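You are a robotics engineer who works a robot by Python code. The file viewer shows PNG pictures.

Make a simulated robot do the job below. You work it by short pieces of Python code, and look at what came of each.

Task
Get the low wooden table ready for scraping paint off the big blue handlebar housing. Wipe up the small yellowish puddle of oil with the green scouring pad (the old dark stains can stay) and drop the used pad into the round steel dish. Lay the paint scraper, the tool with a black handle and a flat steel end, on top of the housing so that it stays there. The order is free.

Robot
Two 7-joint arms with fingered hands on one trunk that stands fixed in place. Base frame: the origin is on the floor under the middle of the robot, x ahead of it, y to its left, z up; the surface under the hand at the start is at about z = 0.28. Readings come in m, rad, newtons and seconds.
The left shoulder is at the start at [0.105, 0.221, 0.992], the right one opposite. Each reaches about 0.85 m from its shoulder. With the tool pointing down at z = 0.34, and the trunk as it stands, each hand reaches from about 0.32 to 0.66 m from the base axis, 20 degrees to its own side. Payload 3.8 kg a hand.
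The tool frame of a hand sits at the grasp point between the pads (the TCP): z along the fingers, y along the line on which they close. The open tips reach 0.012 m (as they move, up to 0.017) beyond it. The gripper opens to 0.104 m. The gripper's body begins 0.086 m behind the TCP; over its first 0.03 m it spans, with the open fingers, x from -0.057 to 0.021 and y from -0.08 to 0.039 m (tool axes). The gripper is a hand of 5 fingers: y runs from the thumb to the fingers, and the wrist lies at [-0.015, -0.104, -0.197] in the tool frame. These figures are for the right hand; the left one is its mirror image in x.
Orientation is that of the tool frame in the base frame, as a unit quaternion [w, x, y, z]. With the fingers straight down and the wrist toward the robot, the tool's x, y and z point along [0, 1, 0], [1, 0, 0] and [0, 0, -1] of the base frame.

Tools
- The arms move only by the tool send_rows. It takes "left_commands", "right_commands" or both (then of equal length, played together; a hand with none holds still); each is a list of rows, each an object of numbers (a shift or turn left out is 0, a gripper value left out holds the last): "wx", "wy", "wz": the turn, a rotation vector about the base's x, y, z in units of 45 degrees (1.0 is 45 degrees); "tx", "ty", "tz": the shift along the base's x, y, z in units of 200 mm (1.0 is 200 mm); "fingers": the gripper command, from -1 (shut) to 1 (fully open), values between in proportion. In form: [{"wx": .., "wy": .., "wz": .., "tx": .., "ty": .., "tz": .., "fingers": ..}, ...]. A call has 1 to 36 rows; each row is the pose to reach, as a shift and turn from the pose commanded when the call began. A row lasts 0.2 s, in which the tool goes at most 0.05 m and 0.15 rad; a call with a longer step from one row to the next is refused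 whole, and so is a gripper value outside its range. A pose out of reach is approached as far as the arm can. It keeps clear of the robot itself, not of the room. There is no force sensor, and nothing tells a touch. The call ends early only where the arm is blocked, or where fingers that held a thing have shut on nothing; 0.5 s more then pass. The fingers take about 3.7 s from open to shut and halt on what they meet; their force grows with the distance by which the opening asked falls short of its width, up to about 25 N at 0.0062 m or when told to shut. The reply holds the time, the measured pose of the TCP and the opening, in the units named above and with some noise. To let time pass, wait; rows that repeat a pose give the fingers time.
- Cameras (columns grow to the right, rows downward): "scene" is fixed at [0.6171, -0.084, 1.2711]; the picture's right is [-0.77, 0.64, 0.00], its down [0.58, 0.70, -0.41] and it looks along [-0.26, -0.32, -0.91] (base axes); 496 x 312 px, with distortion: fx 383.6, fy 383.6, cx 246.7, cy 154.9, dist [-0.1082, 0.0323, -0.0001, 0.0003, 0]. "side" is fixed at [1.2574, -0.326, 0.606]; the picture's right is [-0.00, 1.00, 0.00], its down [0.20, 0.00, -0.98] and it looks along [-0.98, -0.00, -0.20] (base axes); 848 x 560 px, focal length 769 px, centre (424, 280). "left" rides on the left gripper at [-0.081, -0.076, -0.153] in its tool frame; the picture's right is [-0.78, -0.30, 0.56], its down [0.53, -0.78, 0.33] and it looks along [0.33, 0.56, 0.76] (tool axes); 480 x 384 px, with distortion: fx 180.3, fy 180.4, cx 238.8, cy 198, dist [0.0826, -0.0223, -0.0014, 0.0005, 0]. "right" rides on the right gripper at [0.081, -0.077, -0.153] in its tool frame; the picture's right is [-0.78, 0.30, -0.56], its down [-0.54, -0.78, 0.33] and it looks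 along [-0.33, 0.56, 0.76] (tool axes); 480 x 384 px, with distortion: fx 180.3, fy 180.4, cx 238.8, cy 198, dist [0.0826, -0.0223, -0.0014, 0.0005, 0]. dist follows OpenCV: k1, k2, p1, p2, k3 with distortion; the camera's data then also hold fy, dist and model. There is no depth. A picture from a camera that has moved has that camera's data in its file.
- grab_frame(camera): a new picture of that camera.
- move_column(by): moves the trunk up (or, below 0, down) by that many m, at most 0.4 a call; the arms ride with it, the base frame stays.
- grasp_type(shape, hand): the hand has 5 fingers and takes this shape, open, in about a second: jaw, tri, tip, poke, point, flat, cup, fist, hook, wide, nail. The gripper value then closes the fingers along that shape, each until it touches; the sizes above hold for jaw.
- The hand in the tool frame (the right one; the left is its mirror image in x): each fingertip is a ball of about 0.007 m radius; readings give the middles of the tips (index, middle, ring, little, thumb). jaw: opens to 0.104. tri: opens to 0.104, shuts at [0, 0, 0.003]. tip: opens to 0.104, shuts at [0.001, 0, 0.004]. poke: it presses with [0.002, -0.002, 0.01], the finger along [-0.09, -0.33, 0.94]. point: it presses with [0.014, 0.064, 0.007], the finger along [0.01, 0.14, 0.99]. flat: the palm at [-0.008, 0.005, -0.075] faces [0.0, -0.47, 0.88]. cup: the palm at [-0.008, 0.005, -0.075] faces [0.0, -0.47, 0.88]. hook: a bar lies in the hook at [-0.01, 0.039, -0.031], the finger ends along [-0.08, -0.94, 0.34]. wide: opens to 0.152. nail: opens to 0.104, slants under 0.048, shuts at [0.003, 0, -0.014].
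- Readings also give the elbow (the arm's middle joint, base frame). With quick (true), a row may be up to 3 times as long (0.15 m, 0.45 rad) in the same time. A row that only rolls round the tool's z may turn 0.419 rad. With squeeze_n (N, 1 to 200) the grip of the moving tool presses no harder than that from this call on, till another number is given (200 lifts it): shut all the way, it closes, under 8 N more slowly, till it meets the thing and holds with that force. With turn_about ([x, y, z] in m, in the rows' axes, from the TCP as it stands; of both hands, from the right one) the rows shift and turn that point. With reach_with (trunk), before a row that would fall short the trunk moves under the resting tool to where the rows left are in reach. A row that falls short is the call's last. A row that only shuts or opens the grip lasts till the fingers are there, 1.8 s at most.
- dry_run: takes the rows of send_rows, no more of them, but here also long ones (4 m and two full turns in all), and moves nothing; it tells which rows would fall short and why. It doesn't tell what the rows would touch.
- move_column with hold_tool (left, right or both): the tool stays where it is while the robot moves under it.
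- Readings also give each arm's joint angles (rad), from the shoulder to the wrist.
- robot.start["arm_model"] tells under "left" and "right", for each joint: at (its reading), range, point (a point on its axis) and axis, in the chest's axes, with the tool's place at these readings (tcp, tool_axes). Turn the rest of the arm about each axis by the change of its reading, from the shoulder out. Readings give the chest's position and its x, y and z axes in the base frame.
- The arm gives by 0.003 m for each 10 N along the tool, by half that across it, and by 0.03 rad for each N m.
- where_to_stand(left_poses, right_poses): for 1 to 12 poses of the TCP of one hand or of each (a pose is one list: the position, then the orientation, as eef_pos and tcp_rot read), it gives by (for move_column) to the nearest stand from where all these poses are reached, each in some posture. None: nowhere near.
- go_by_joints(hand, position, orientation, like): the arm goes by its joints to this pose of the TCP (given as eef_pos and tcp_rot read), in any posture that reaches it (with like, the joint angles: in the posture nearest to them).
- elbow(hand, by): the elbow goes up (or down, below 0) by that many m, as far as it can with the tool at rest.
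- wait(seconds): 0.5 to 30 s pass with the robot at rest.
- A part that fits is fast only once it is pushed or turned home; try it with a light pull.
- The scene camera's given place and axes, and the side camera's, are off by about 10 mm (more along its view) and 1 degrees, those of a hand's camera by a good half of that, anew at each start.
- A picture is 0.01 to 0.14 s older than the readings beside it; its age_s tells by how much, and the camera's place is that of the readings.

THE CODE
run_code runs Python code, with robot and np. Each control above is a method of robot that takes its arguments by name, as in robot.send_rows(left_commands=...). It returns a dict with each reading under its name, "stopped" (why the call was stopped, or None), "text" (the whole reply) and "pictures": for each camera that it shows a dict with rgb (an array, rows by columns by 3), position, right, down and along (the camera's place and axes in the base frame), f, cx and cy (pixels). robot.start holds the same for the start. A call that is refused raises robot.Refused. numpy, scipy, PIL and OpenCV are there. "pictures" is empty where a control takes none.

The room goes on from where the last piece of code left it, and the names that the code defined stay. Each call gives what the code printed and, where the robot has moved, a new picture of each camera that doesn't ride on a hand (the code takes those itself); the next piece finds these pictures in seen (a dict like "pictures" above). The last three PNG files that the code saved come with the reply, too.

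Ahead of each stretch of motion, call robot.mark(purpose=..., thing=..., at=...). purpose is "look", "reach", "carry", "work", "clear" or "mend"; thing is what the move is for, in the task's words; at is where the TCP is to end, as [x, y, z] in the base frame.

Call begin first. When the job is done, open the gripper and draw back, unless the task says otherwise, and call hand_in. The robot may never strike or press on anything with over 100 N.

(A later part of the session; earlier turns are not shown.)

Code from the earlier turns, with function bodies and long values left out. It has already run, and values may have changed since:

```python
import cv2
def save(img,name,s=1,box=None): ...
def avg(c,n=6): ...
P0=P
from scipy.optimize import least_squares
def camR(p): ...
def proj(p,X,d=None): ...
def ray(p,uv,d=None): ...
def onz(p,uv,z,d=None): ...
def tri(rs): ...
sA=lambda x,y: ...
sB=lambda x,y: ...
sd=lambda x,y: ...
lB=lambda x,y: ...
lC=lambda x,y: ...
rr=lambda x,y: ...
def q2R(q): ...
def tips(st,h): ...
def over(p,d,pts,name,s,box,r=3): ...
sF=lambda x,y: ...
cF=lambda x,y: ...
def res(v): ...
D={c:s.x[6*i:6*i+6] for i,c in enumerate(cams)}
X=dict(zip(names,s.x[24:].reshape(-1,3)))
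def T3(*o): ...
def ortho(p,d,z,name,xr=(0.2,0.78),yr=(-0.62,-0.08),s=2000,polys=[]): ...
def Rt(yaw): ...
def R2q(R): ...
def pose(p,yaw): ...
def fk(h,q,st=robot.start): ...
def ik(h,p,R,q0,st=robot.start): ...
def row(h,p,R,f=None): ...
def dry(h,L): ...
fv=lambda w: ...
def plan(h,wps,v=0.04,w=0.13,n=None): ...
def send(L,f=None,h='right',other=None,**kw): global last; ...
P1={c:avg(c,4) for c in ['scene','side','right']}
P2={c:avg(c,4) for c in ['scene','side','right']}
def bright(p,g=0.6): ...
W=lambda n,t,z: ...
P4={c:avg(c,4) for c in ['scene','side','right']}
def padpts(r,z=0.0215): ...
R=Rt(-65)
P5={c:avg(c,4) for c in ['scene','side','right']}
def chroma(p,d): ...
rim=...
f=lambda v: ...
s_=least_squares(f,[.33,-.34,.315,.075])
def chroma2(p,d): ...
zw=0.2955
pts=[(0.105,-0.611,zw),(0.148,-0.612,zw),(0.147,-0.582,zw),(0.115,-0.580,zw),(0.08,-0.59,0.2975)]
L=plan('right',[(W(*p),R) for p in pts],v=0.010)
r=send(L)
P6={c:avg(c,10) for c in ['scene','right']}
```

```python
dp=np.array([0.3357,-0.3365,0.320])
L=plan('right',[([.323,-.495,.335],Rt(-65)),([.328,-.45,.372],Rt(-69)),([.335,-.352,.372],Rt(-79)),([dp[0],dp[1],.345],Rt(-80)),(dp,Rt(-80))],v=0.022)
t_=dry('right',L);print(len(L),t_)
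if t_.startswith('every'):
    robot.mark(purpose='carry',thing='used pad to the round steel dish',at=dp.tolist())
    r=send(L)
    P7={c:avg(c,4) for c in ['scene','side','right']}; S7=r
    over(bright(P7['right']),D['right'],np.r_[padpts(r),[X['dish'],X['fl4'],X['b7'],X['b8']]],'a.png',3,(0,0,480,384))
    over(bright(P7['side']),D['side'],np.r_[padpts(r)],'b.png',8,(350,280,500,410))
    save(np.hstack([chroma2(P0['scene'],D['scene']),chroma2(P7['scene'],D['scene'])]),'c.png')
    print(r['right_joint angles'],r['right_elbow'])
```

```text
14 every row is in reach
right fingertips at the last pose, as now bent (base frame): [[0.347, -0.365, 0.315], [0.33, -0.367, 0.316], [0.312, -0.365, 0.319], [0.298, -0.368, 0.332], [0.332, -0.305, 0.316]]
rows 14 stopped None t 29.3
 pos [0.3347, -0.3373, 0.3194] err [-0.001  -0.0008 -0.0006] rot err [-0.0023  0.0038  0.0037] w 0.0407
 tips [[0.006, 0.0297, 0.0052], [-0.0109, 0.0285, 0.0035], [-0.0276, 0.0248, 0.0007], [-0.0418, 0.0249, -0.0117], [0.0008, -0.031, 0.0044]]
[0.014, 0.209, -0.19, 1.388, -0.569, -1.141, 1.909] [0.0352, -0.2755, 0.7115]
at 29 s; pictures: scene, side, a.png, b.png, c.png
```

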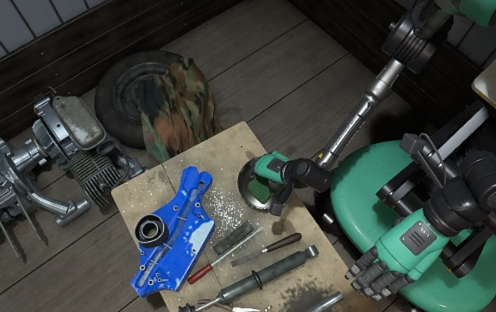

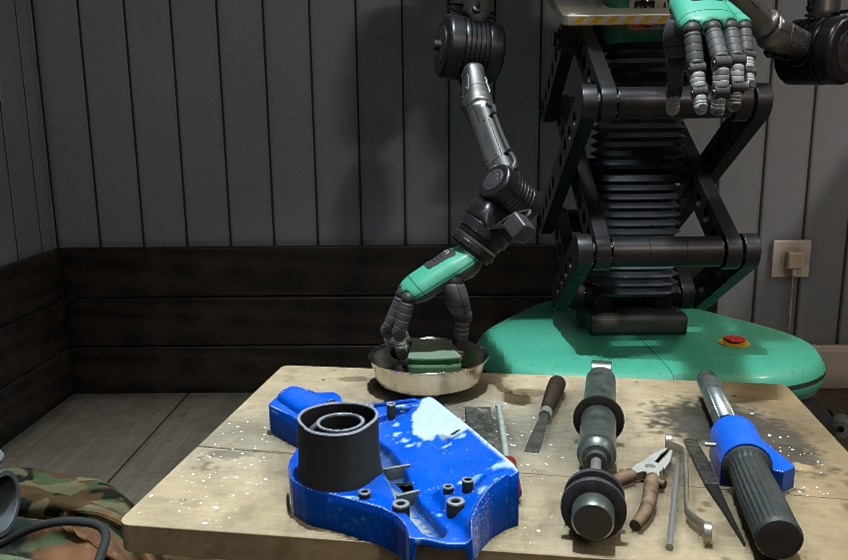

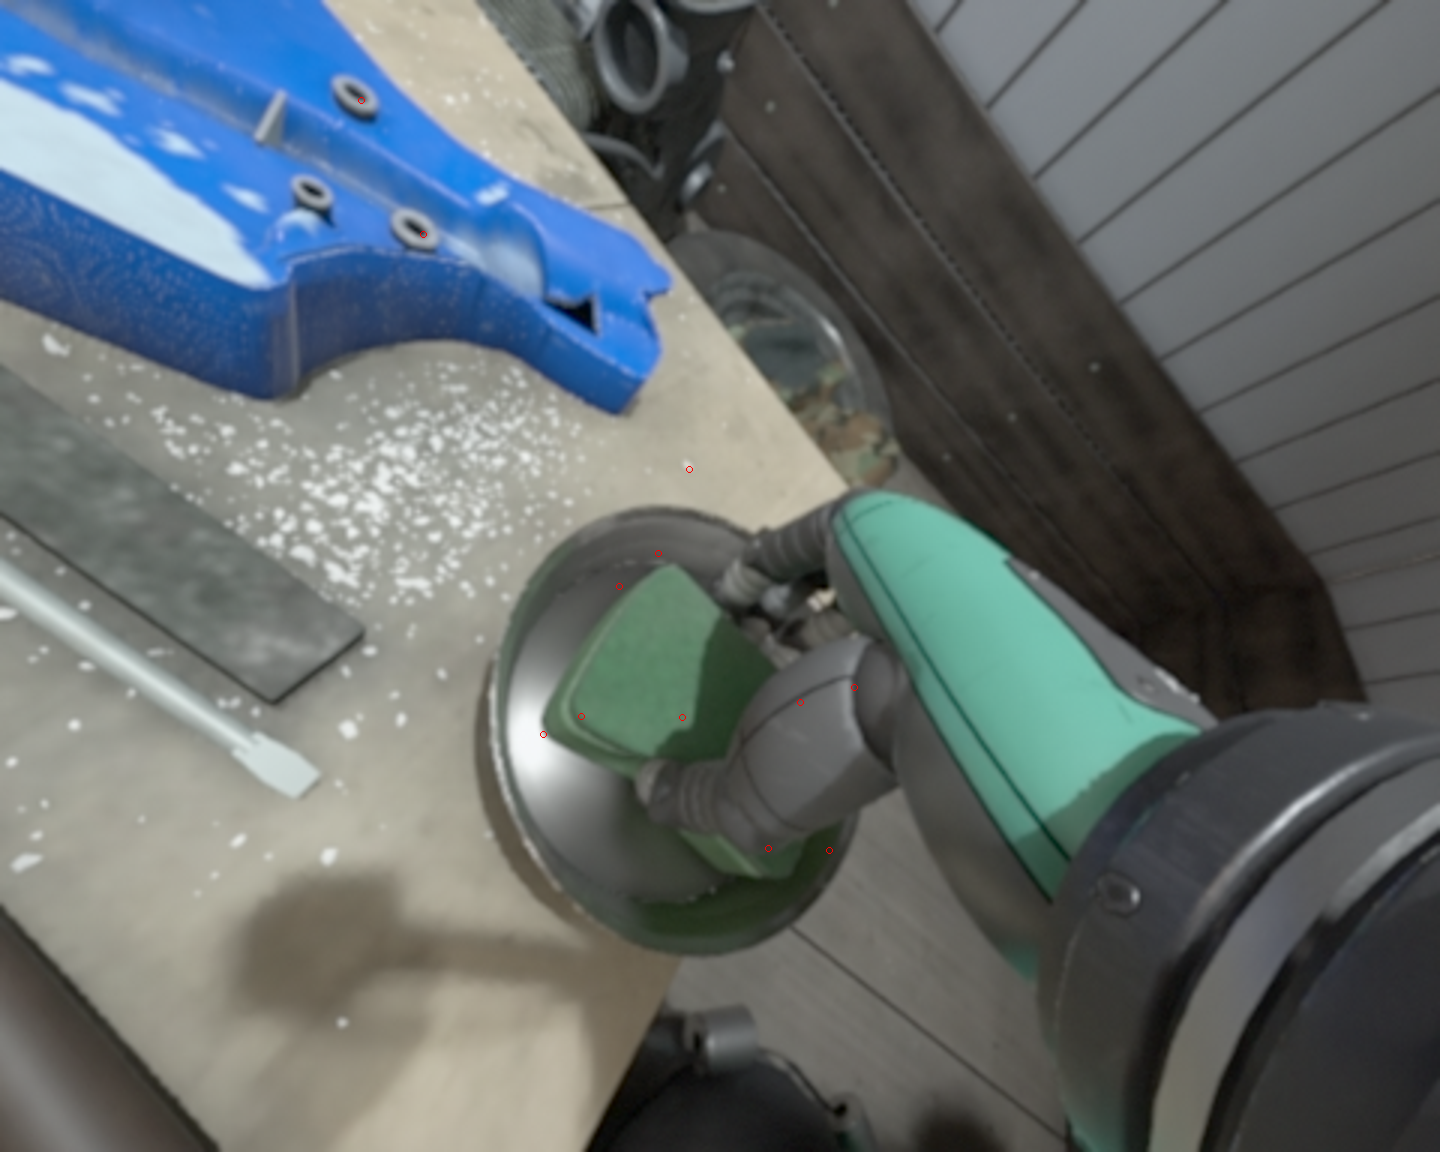

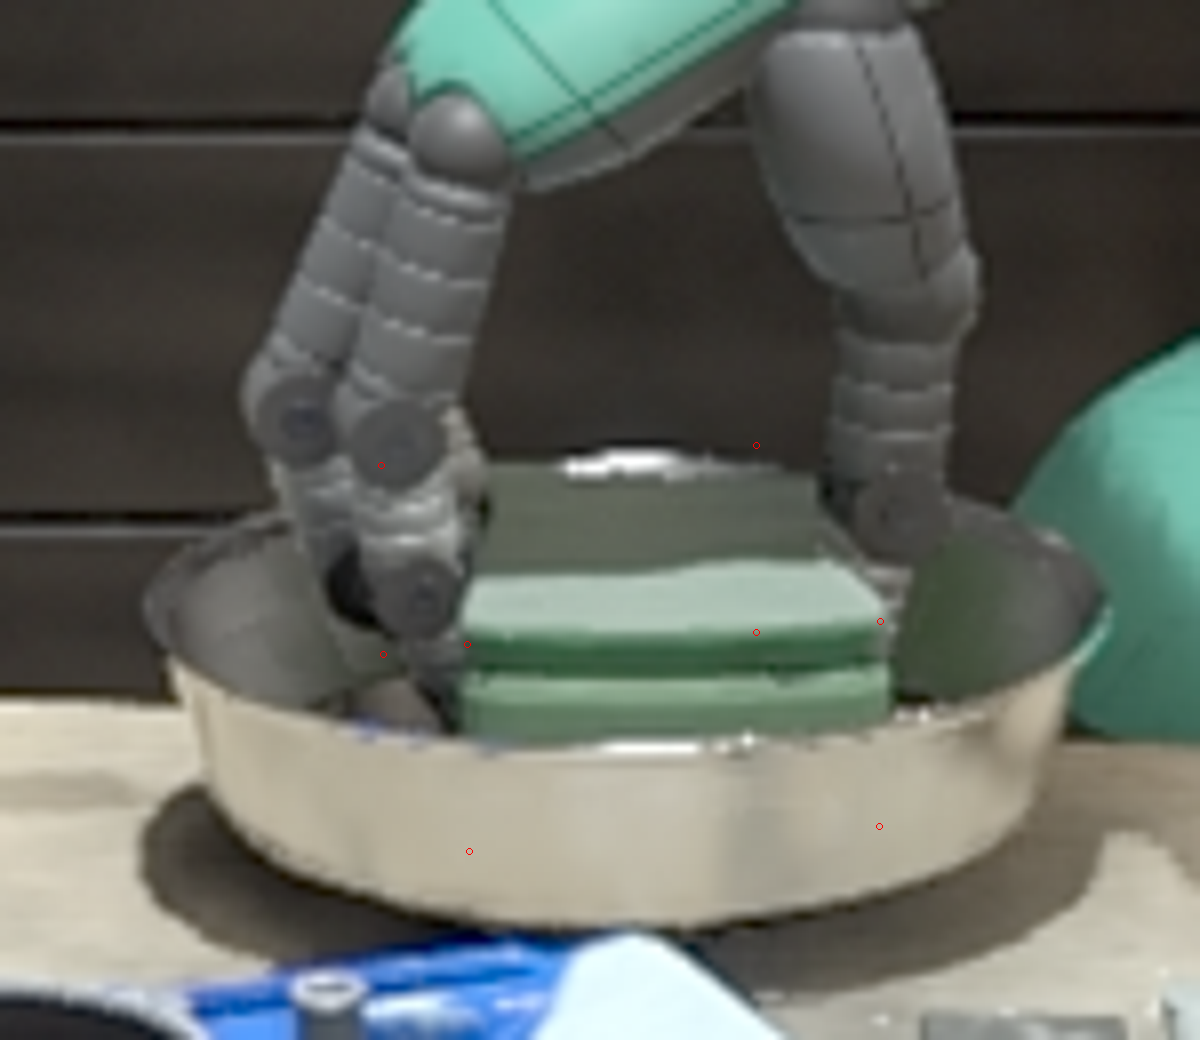

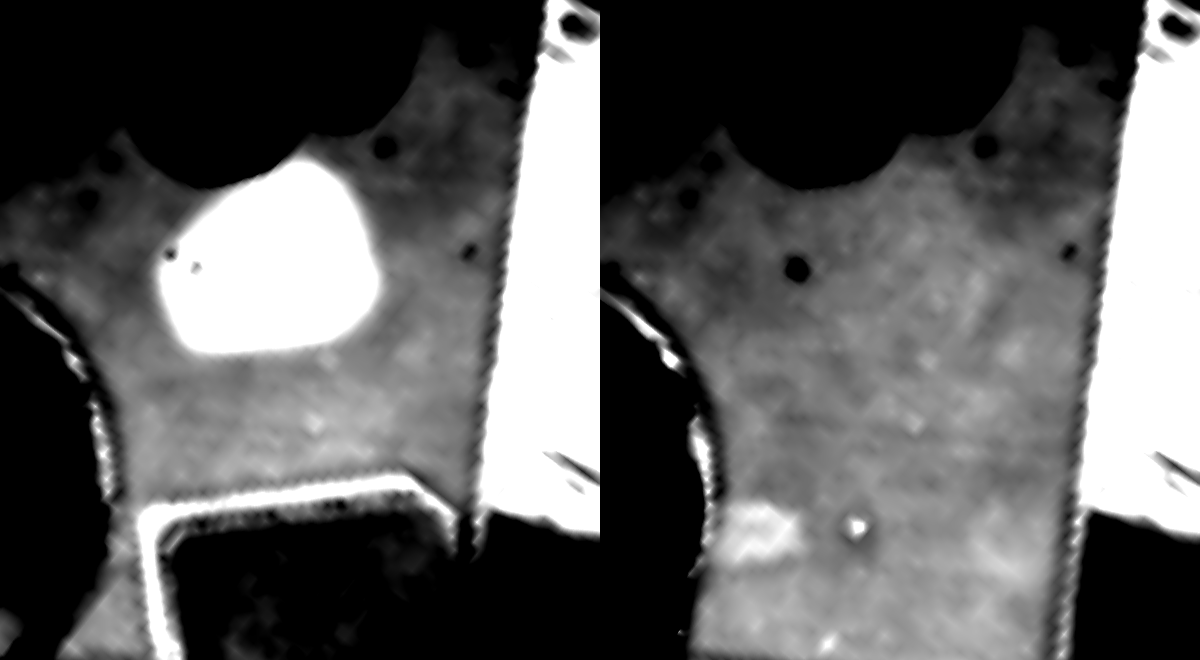

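```python
u=np.array([np.cos(np.radians(-16.3)),np.sin(np.radians(-16.3)),0]); hend=np.array([0.346,-0.181,0])
gs=hend+u*0.05+[0,0,0.292]; print(gs)
pre=[(dp+[0,0,.05],Rt(-80)),(gs+[0,0,.06],Rt(-106.3)),(gs,Rt(-106.3))]
print(dry('right',pre))
for pl,yw in [([.582,-.359,.323],-80),([.565,-.355,.325],-70),([.55,-.39,.323],-65)]:
    print(pl,dry('right',pre+[(gs+[0,0,.07],Rt(-106.3)),(np.array(pl)+[0,0,.04],Rt(yw)),(pl,Rt(yw))]))
q=np.array(r['right_joint angles'])
for p_,R_ in pre:
    q,e,er=ik('right',np.array(p_),R_,q); print(q,e,er,fk('right',q)[2][[3,5]].ravel())
print(fk('left',r['left_joint angles'])[2])
```

```text
[ 0.394 -0.195  0.292]
every row is in reach
right fingertips at the last pose, as now bent (base frame): [[0.391, -0.225, 0.287], [0.375, -0.22, 0.288], [0.36, -0.211, 0.291], [0.346, -0.207, 0.304], [0.404, -0.165, 0.288]]
[0.582, -0.359, 0.323] right hand would fall short: row 6 (row 6: the arm is stretched; short by 0.036 m and 0.0 rad; the last pose is in reach with the trunk moved by -0.05 m; with reach_with the robot looks for a place from which the rows are in reach)
right fingertips at the last pose, as now bent (base frame): [[0.593, -0.387, 0.318], [0.576, -0.389, 0.319], [0.559, -0.388, 0.322], [0.544, -0.391, 0.335], [0.578, -0.328, 0.319]]
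[0.565, -0.355, 0.325] every row is in reach
right fingertips at the last pose, as now bent (base frame): [[0.581, -0.381, 0.32], [0.565, -0.386, 0.321], [0.547, -0.388, 0.324], [0.533, -0.393, 0.337], [0.555, -0.325, 0.321]]
[0.55, -0.39, 0.323] every row is in reach
right fingertips at the last pose, as now bent (base frame): [[0.568, -0.414, 0.318], [0.552, -0.421, 0.319], [0.535, -0.424, 0.322], [0.522, -0.431, 0.335], [0.538, -0.361, 0.319]]
[-0.0762  0.2346 -0.1602  1.6277 -0.5259 -1.2636  1.8234] 1.6303423098453595e-07 5.069488026287667e-07 [ 0.0154 -0.2849  0.7205  0.3027 -0.2363  0.5672]
[ 0.3319 -0.1437 -0.2118  1.1461 -0.691  -1.5524  2.2455] 5.006303315885772e-07 3.5436266639635805e-06 [ 0.1304 -0.1736  0.7043  0.4088 -0.0906  0.5493]
[ 0.5125 -0.158  -0.1975  0.7039 -0.6856 -1.3457  2.412 ] 7.605412365940165e-07 2.943105955489624e-06 [ 0.1818 -0.1699  0.7142  0.4089 -0.0906  0.4893]
[[ 0.1048  0.1516  0.9928]
 [ 0.1048  0.2206  0.9928]
 [ 0.0948  0.2298  0.9062]
 [ 0.0872  0.2264  0.6999]
 [ 0.1457  0.1366  0.7194]
 [ 0.2571 -0.03    0.8173]
 [ 0.2903 -0.0298  0.7736]]
at 29 s; pictures: scene, side
```

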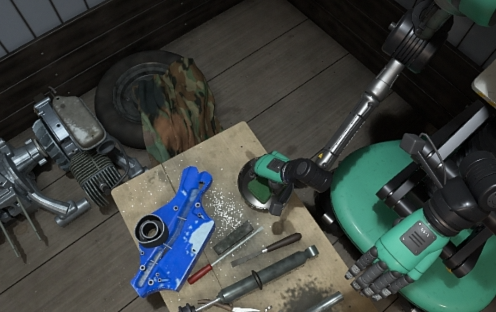

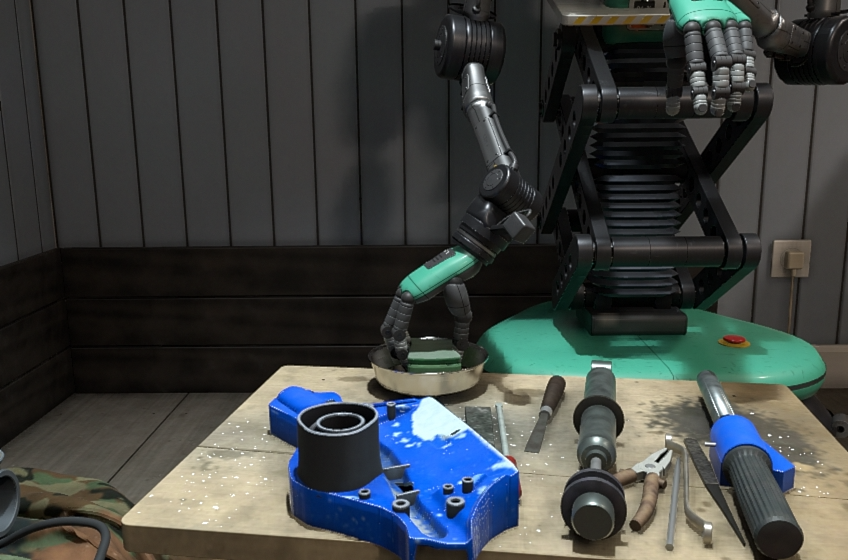

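```python
robot.mark(purpose='clear',thing='used pad in the round steel dish',at=(dp+[0,0,.035]).tolist())
Rg=Rt(-106.3)
L=[(dp,Rt(-80)),(dp+[0,0,.008],Rt(-80)),(dp+[0,0,.022],Rt(-80)),(dp+[0.001,0.002,.036],Rt(-80))]
r=send(L,[fv(0.074)]*4)
pa=robot.grab_frame(camera='side')['pictures']['side']
save(bright(pa)['rgb'],'c.png',6,(350,260,500,410))
robot.mark(purpose='reach',thing='paint scraper',at=gs.tolist())
L=plan('right',[([.362,-.272,.36],Rt(-93)),([.391,-.203,.345],Rt(-105)),(gs+[0,0,.034],Rg)],v=0.026)
r=send(L,list(np.linspace(fv(0.068),fv(0.032),len(L))))
P8={c:avg(c,6) for c in ['scene','side','right']}; S8=r
sc=np.array([hend+u*s_+[0,0,0.291-s_*0.056] for s_ in (0,0.05,0.096,0.19)])
over(bright(P8['right']),D['right'],np.r_[sc,tips(r,'right'),[X['fl1'],X['sdtip'],X['file1'],X['file2']]],'a.png',3,(0,0,480,384))
over(bright(P8['side']),D['side'],np.r_[sc,tips(r,'right')],'b.png',6,(400,280,630,470))
print(r['right_joint angles'],r['right_elbow'])
```

```text
rows 4 stopped None t 31.2
 pos [0.3371, -0.335, 0.3544] err [ 0.0004 -0.0005 -0.0016] rot err [-0.0023  0.0038  0.0037] w 0.0732
 tips [[0.0057, 0.0443, 0.0043], [-0.0112, 0.0448, 0.0043], [-0.0263, 0.0435, -0.0002], [-0.0426, 0.0459, -0.0144], [-0.0001, -0.0459, 0.003]]
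rows 8 stopped None t 33.3
 pos [0.3946, -0.1938, 0.3249] err [ 0.0006  0.0012 -0.0011] rot err [ 0.0059 -0.0009  0.0015] w 0.0312
 tips [[0.0057, 0.0224, 0.0039], [-0.0112, 0.0226, 0.0034], [-0.0271, 0.0234, 0.0001], [-0.0427, 0.0264, -0.012], [-0.0001, -0.0214, 0.003]]
[0.454, 0.028, -0.522, 1.0, -0.358, -1.56, 2.445] [0.1617, -0.2173, 0.703]
at 33 s; pictures: scene, side, c.png, a.png, b.png
```

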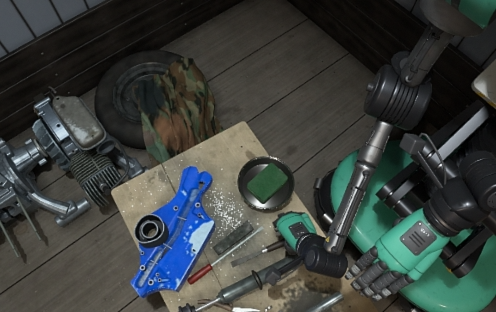

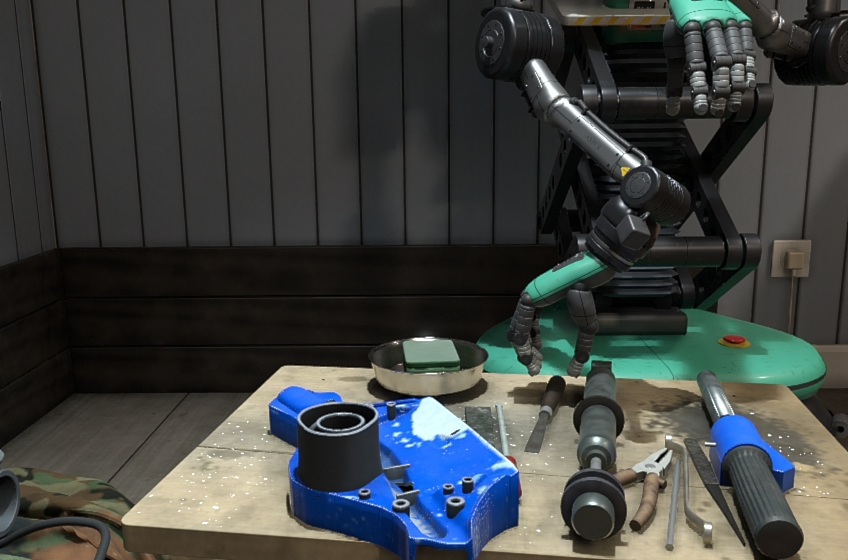

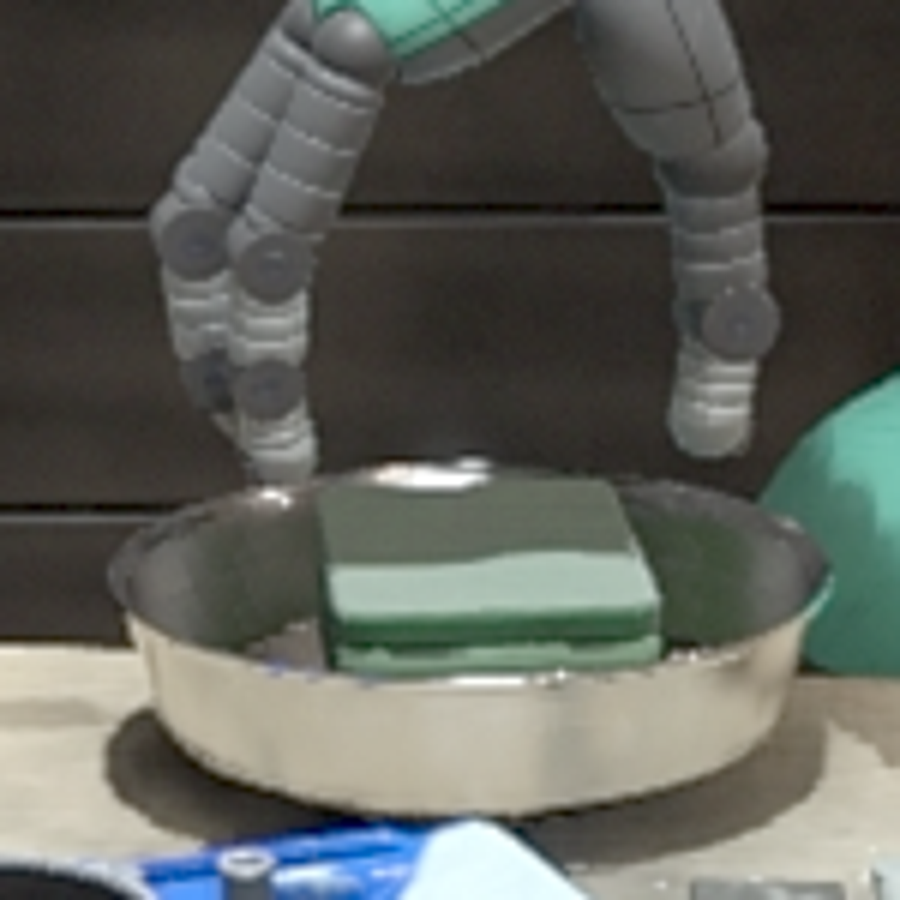

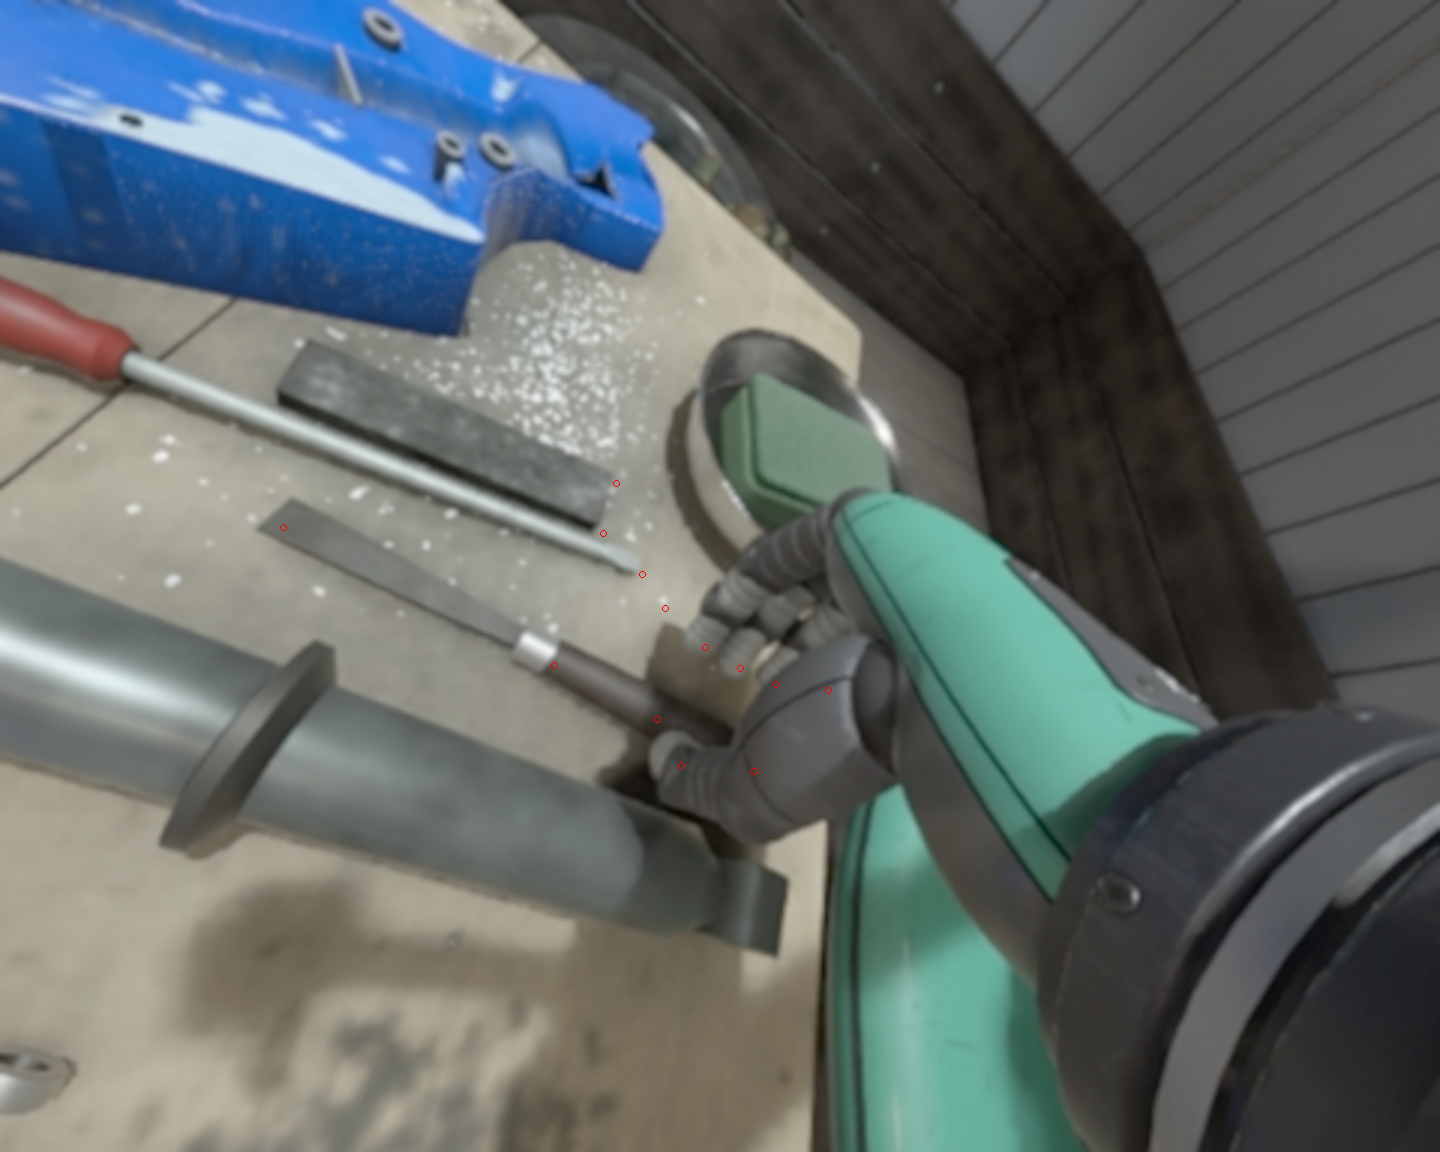

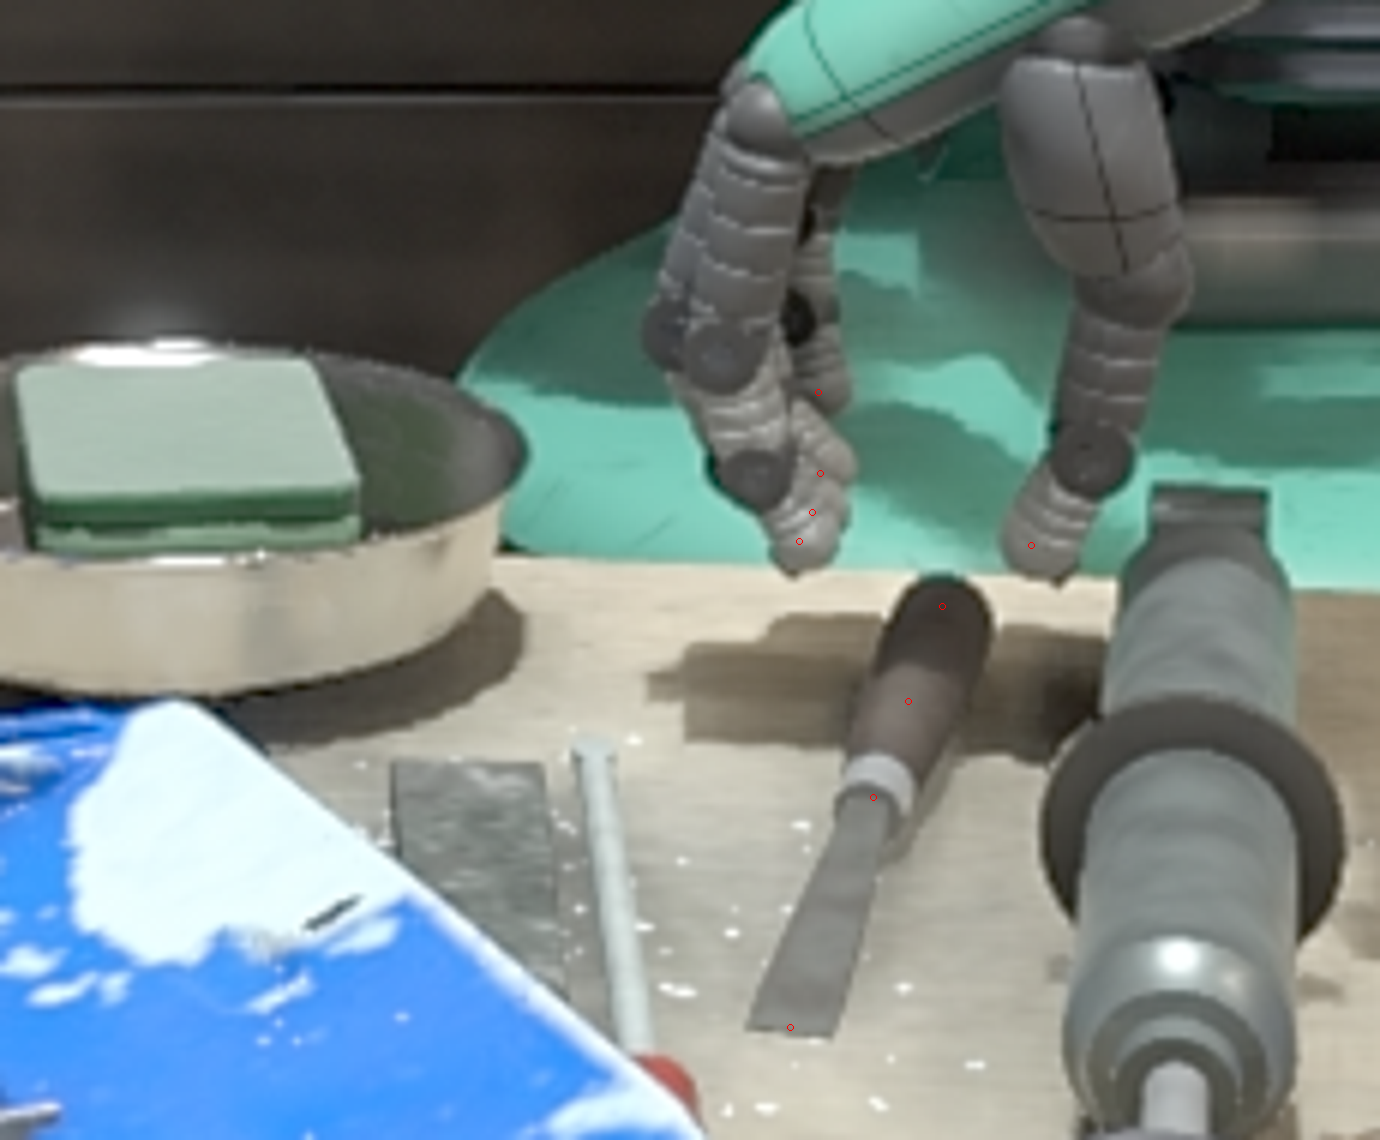

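```python
ty=Rg.apply([0,1,0])
gs2=gs+u*0.011+ty*0.0037
robot.mark(purpose='reach',thing='paint scraper',at=gs2.tolist())
L=plan('right',[(gs2+[0,0,.022],Rg),(gs2,Rg)],v=0.009)
r=send(L,fv(0.025))
P9={c:avg(c,4) for c in ['side','right']}; S9=r
over(bright(P9['side']),D['side'],np.r_[sc,tips(r,'right')],'a.png',8,(480,320,630,470))
if not r['stopped'] and np.linalg.norm(np.array(r['right_eef_pos'])-gs2)<0.004:
    r=send([(gs2,Rg)],[-1],squeeze_n=10)
P10={c:avg(c,4) for c in ['side','right']}; S10=r
over(bright(P10['side']),D['side'],np.r_[sc,tips(r,'right')],'b.png',8,(480,320,630,470))
over(bright(P10['right']),D['right'],np.r_[sc,tips(r,'right')],'c.png',4,(0,80,340,350))
```

```text
rows 5 stopped None t 34.7
 pos [0.4031, -0.2003, 0.293] err [-0.0004  0.0014  0.001 ] rot err [ 0.0059 -0.0009  0.0015] w 0.0255
 tips [[0.0061, 0.0204, 0.0033], [-0.0109, 0.0193, 0.0035], [-0.0269, 0.02, -0.0005], [-0.0422, 0.0221, -0.0125], [0.0006, -0.0215, 0.0024]]
rows 1 stopped None t 36.2
 pos [0.4033, -0.1998, 0.2931] err [-0.0002  0.0019  0.0011] rot err [ 0.0059 -0.0009  0.0015] w 0.0135
 tips [[0.006, 0.0141, 0.004], [-0.0113, 0.0143, 0.0044], [-0.0281, 0.0139, -0.0004], [-0.0422, 0.0114, -0.0117], [0.0008, -0.017, 0.003]]
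at 36 s; pictures: scene, side, a.png, b.png, c.png
```

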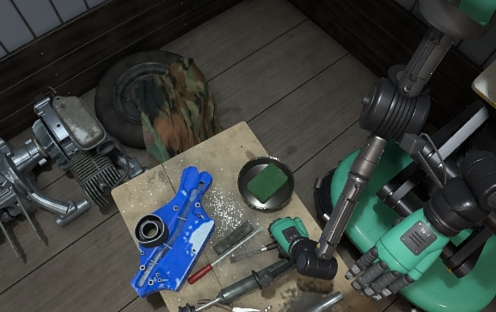

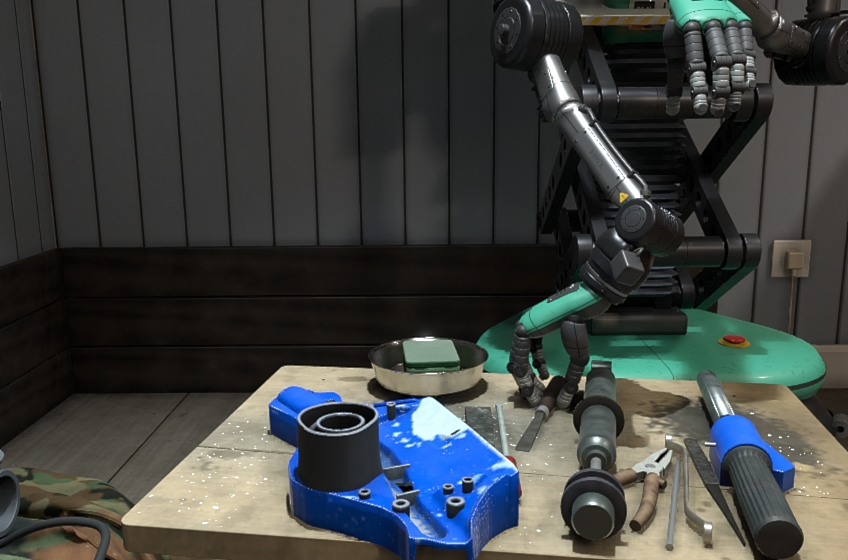

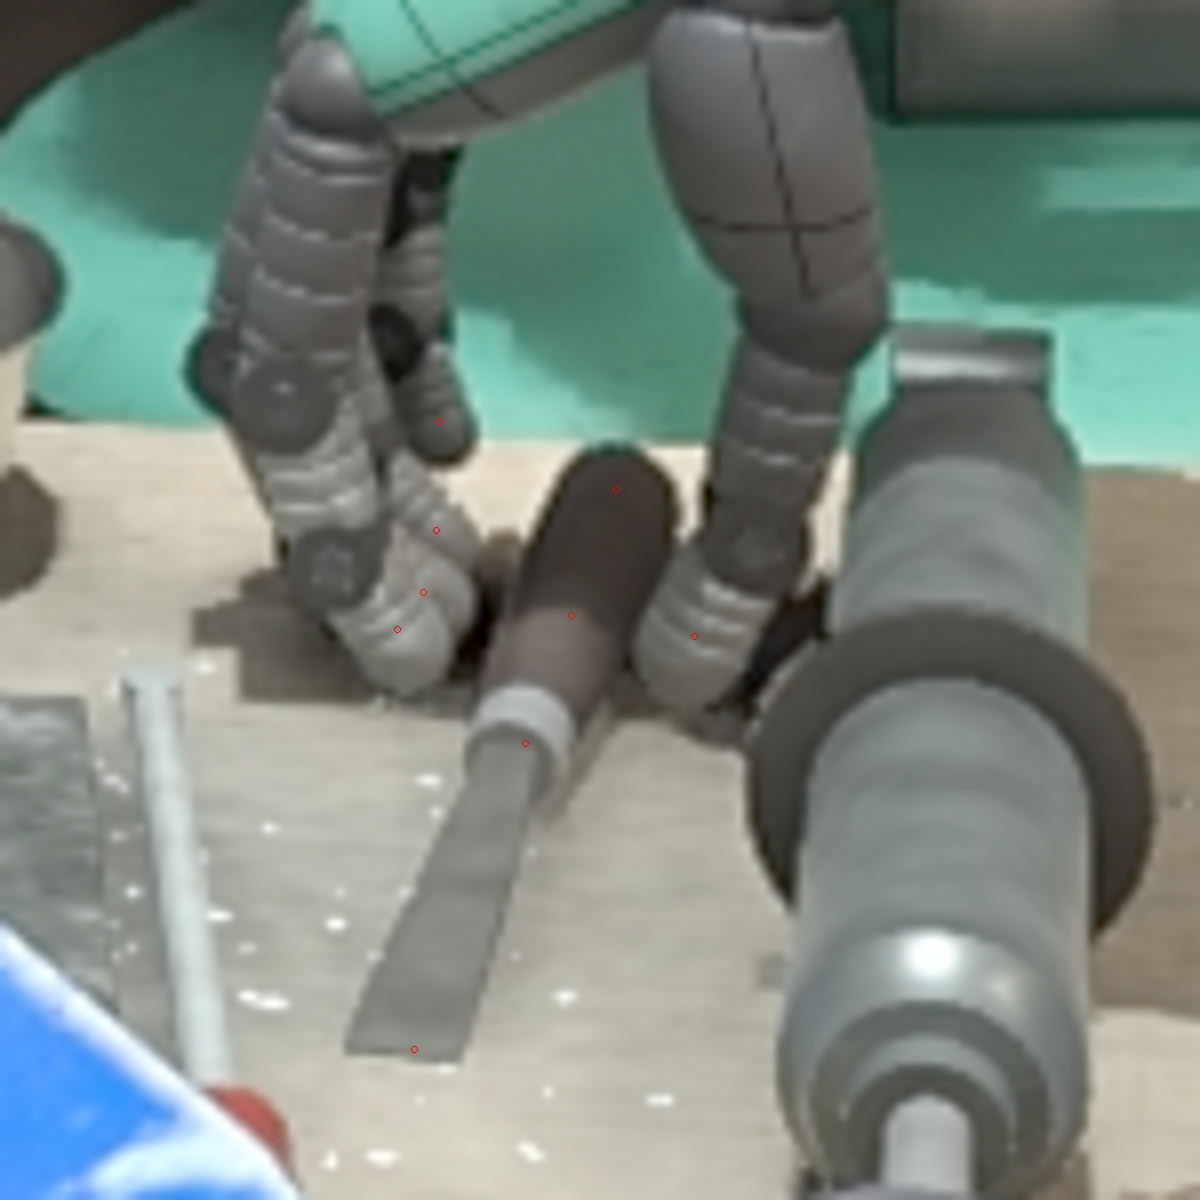

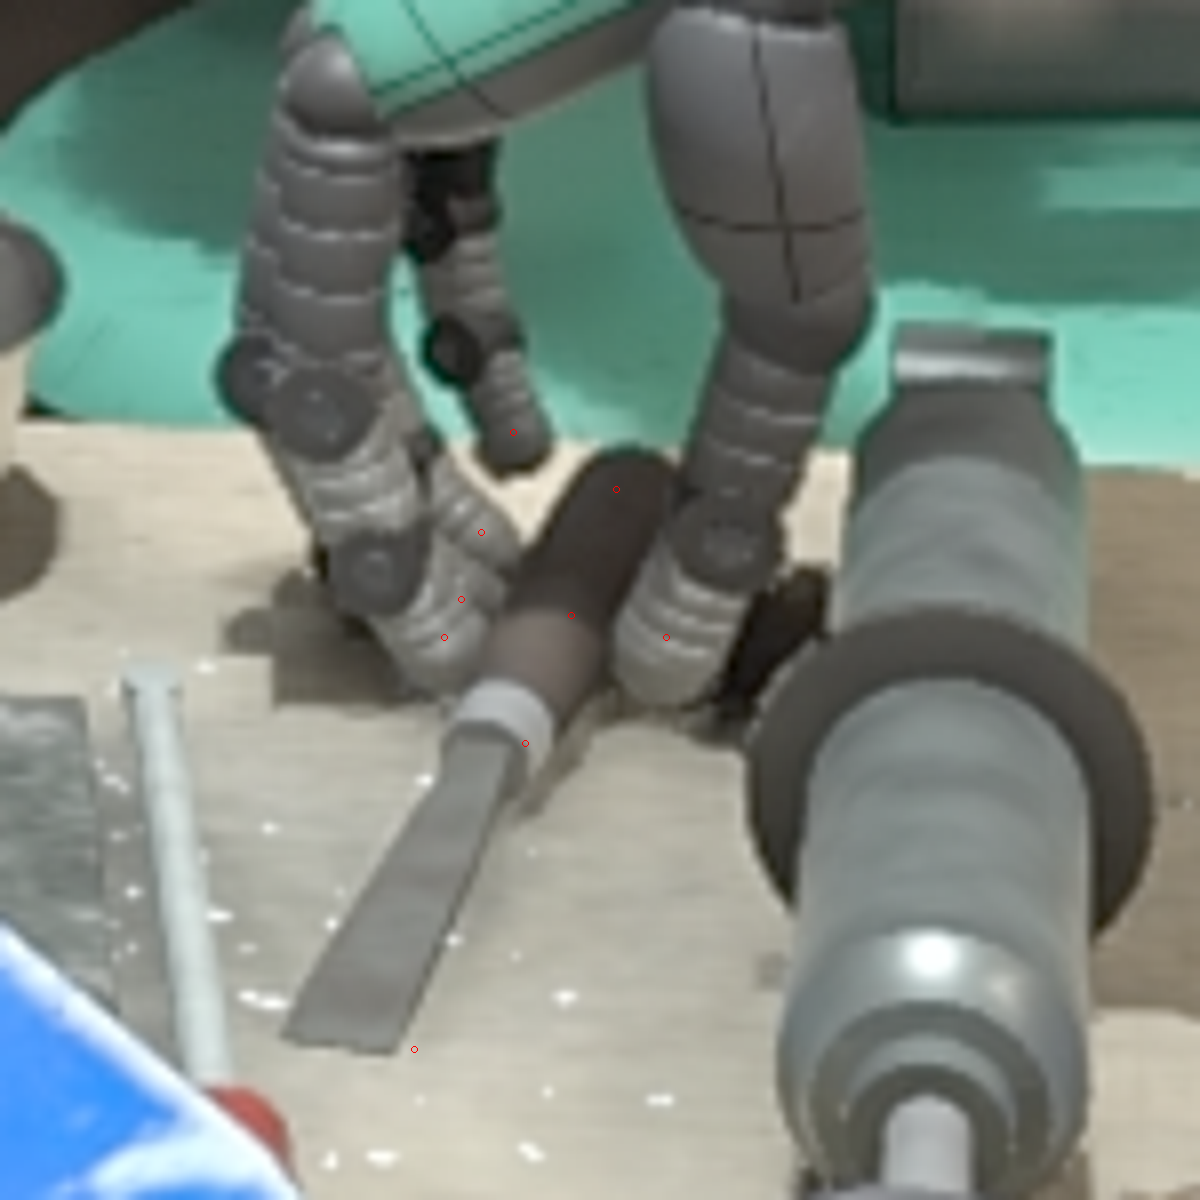

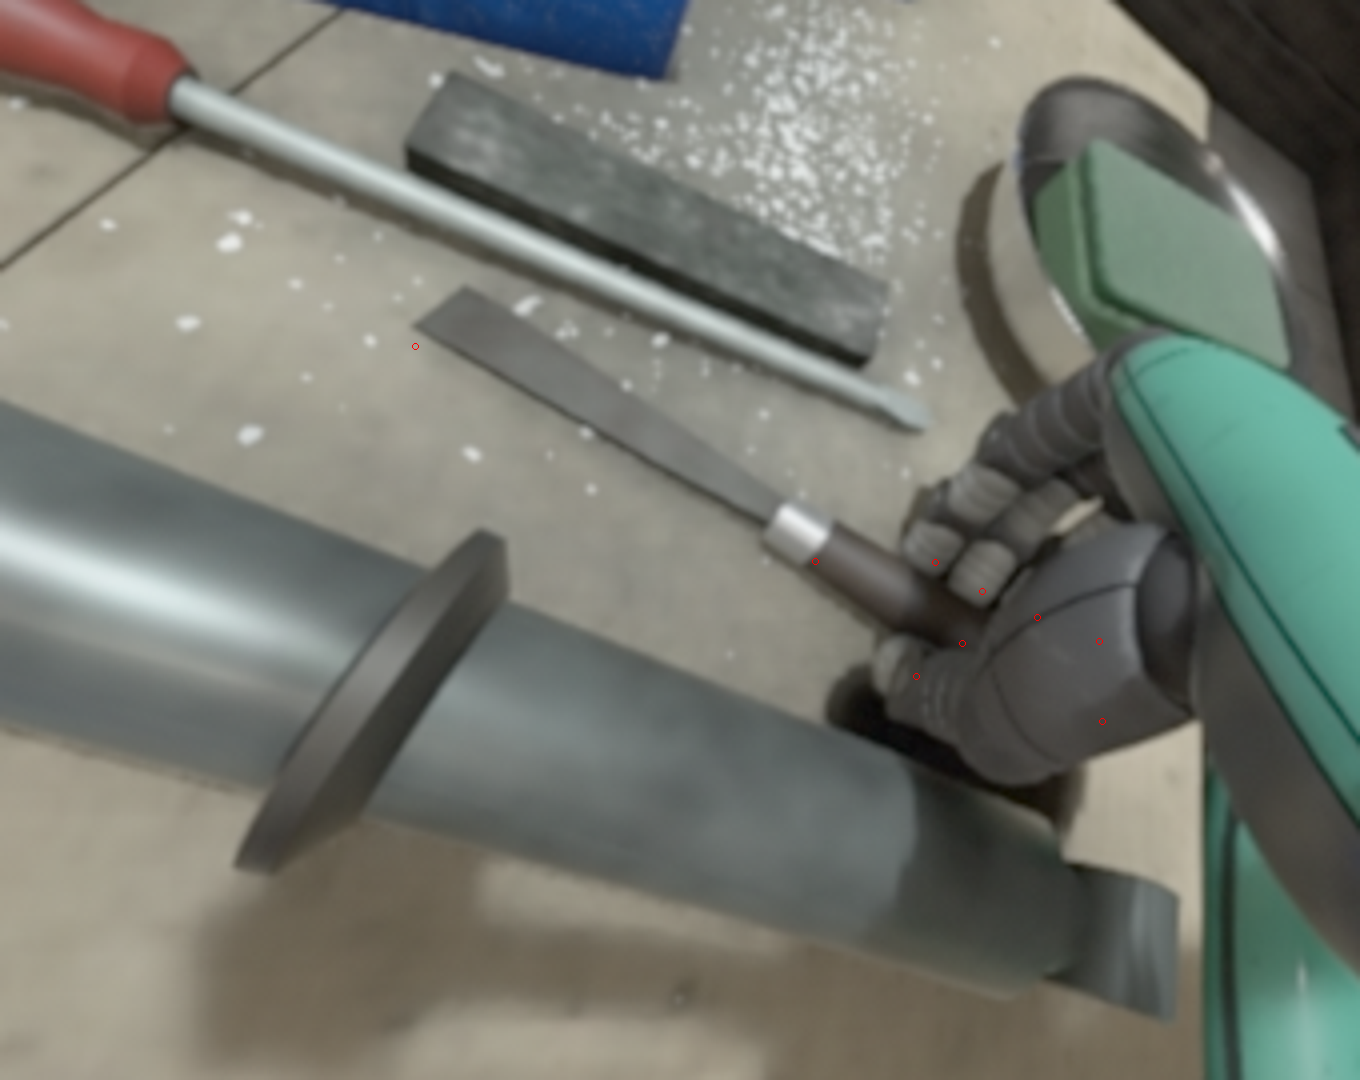

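```python
Rp=Rt(-76)
ab=np.array([0.588,-0.353,0.405])
robot.mark(purpose='carry',thing='paint scraper onto the housing',at=[0.59,-0.355,0.325])
L=[(gs2+[0,0,z]+ty*z*0.08,Rg) for z in(0.005,0.013,0.023)]
r=send(L)
if r['right_gripper_width']>0.009 and not r['stopped']:
    L=plan('right',[([.425,-.225,.352],Rt(-102)),([.50,-.29,.392],Rt(-89)),(ab,Rp)],v=0.024)
    t_=dry('right',L);print(len(L),t_)
    if t_.startswith('every'): r=send(L)
P11={c:avg(c,6) for c in ['scene','side','right']}; S11=r
hp=np.array([X[k] for k in['b1','b2','b3','b4','b5','b6','b7','b8','hole','ring']])
over(bright(P11['right'],.8),D['right'],np.r_[hp,tips(r,'right')],'a.png',4,(0,60,360,384))
over(bright(P11['side'],.8),D['side'],np.r_[hp,tips(r,'right')],'b.png',4.5,(270,280,550,560))
print(r['right_joint angles'],r['right_elbow'],r['chest position'])
```

```text
rows 3 stopped None t 37.4
 pos [0.4034, -0.2034, 0.3145] err [ 0.0004  0.     -0.0005] rot err [ 0.004  -0.0006 -0.0004] w 0.0142
 tips [[0.006, 0.0141, 0.004], [-0.0113, 0.0143, 0.0044], [-0.0281, 0.0139, -0.0004], [-0.0422, 0.0114, -0.0117], [0.0015, -0.0178, 0.0031]]
12 every row is in reach
right fingertips at the last pose, as now bent (base frame): [[0.597, -0.365, 0.401], [0.581, -0.369, 0.401], [0.564, -0.373, 0.405], [0.55, -0.374, 0.417], [0.585, -0.336, 0.402]]
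rows 12 stopped None t 40.2
 pos [0.5886, -0.3523, 0.4038] err [ 0.0006  0.0007 -0.0012] rot err [0.0013 0.0062 0.0044] w 0.0153
 tips [[0.0054, 0.0143, 0.0043], [-0.0115, 0.0138, 0.0036], [-0.0281, 0.0139, -0.0004], [-0.0422, 0.0114, -0.0117], [0.0004, -0.0171, 0.0028]]
[0.819, 0.302, -0.543, 0.836, -0.166, -1.225, 1.759] [0.2576, -0.294, 0.7484] [0.0676, -0.0006, 1.0057]
at 40 s; pictures: scene, side, a.png, b.png
```

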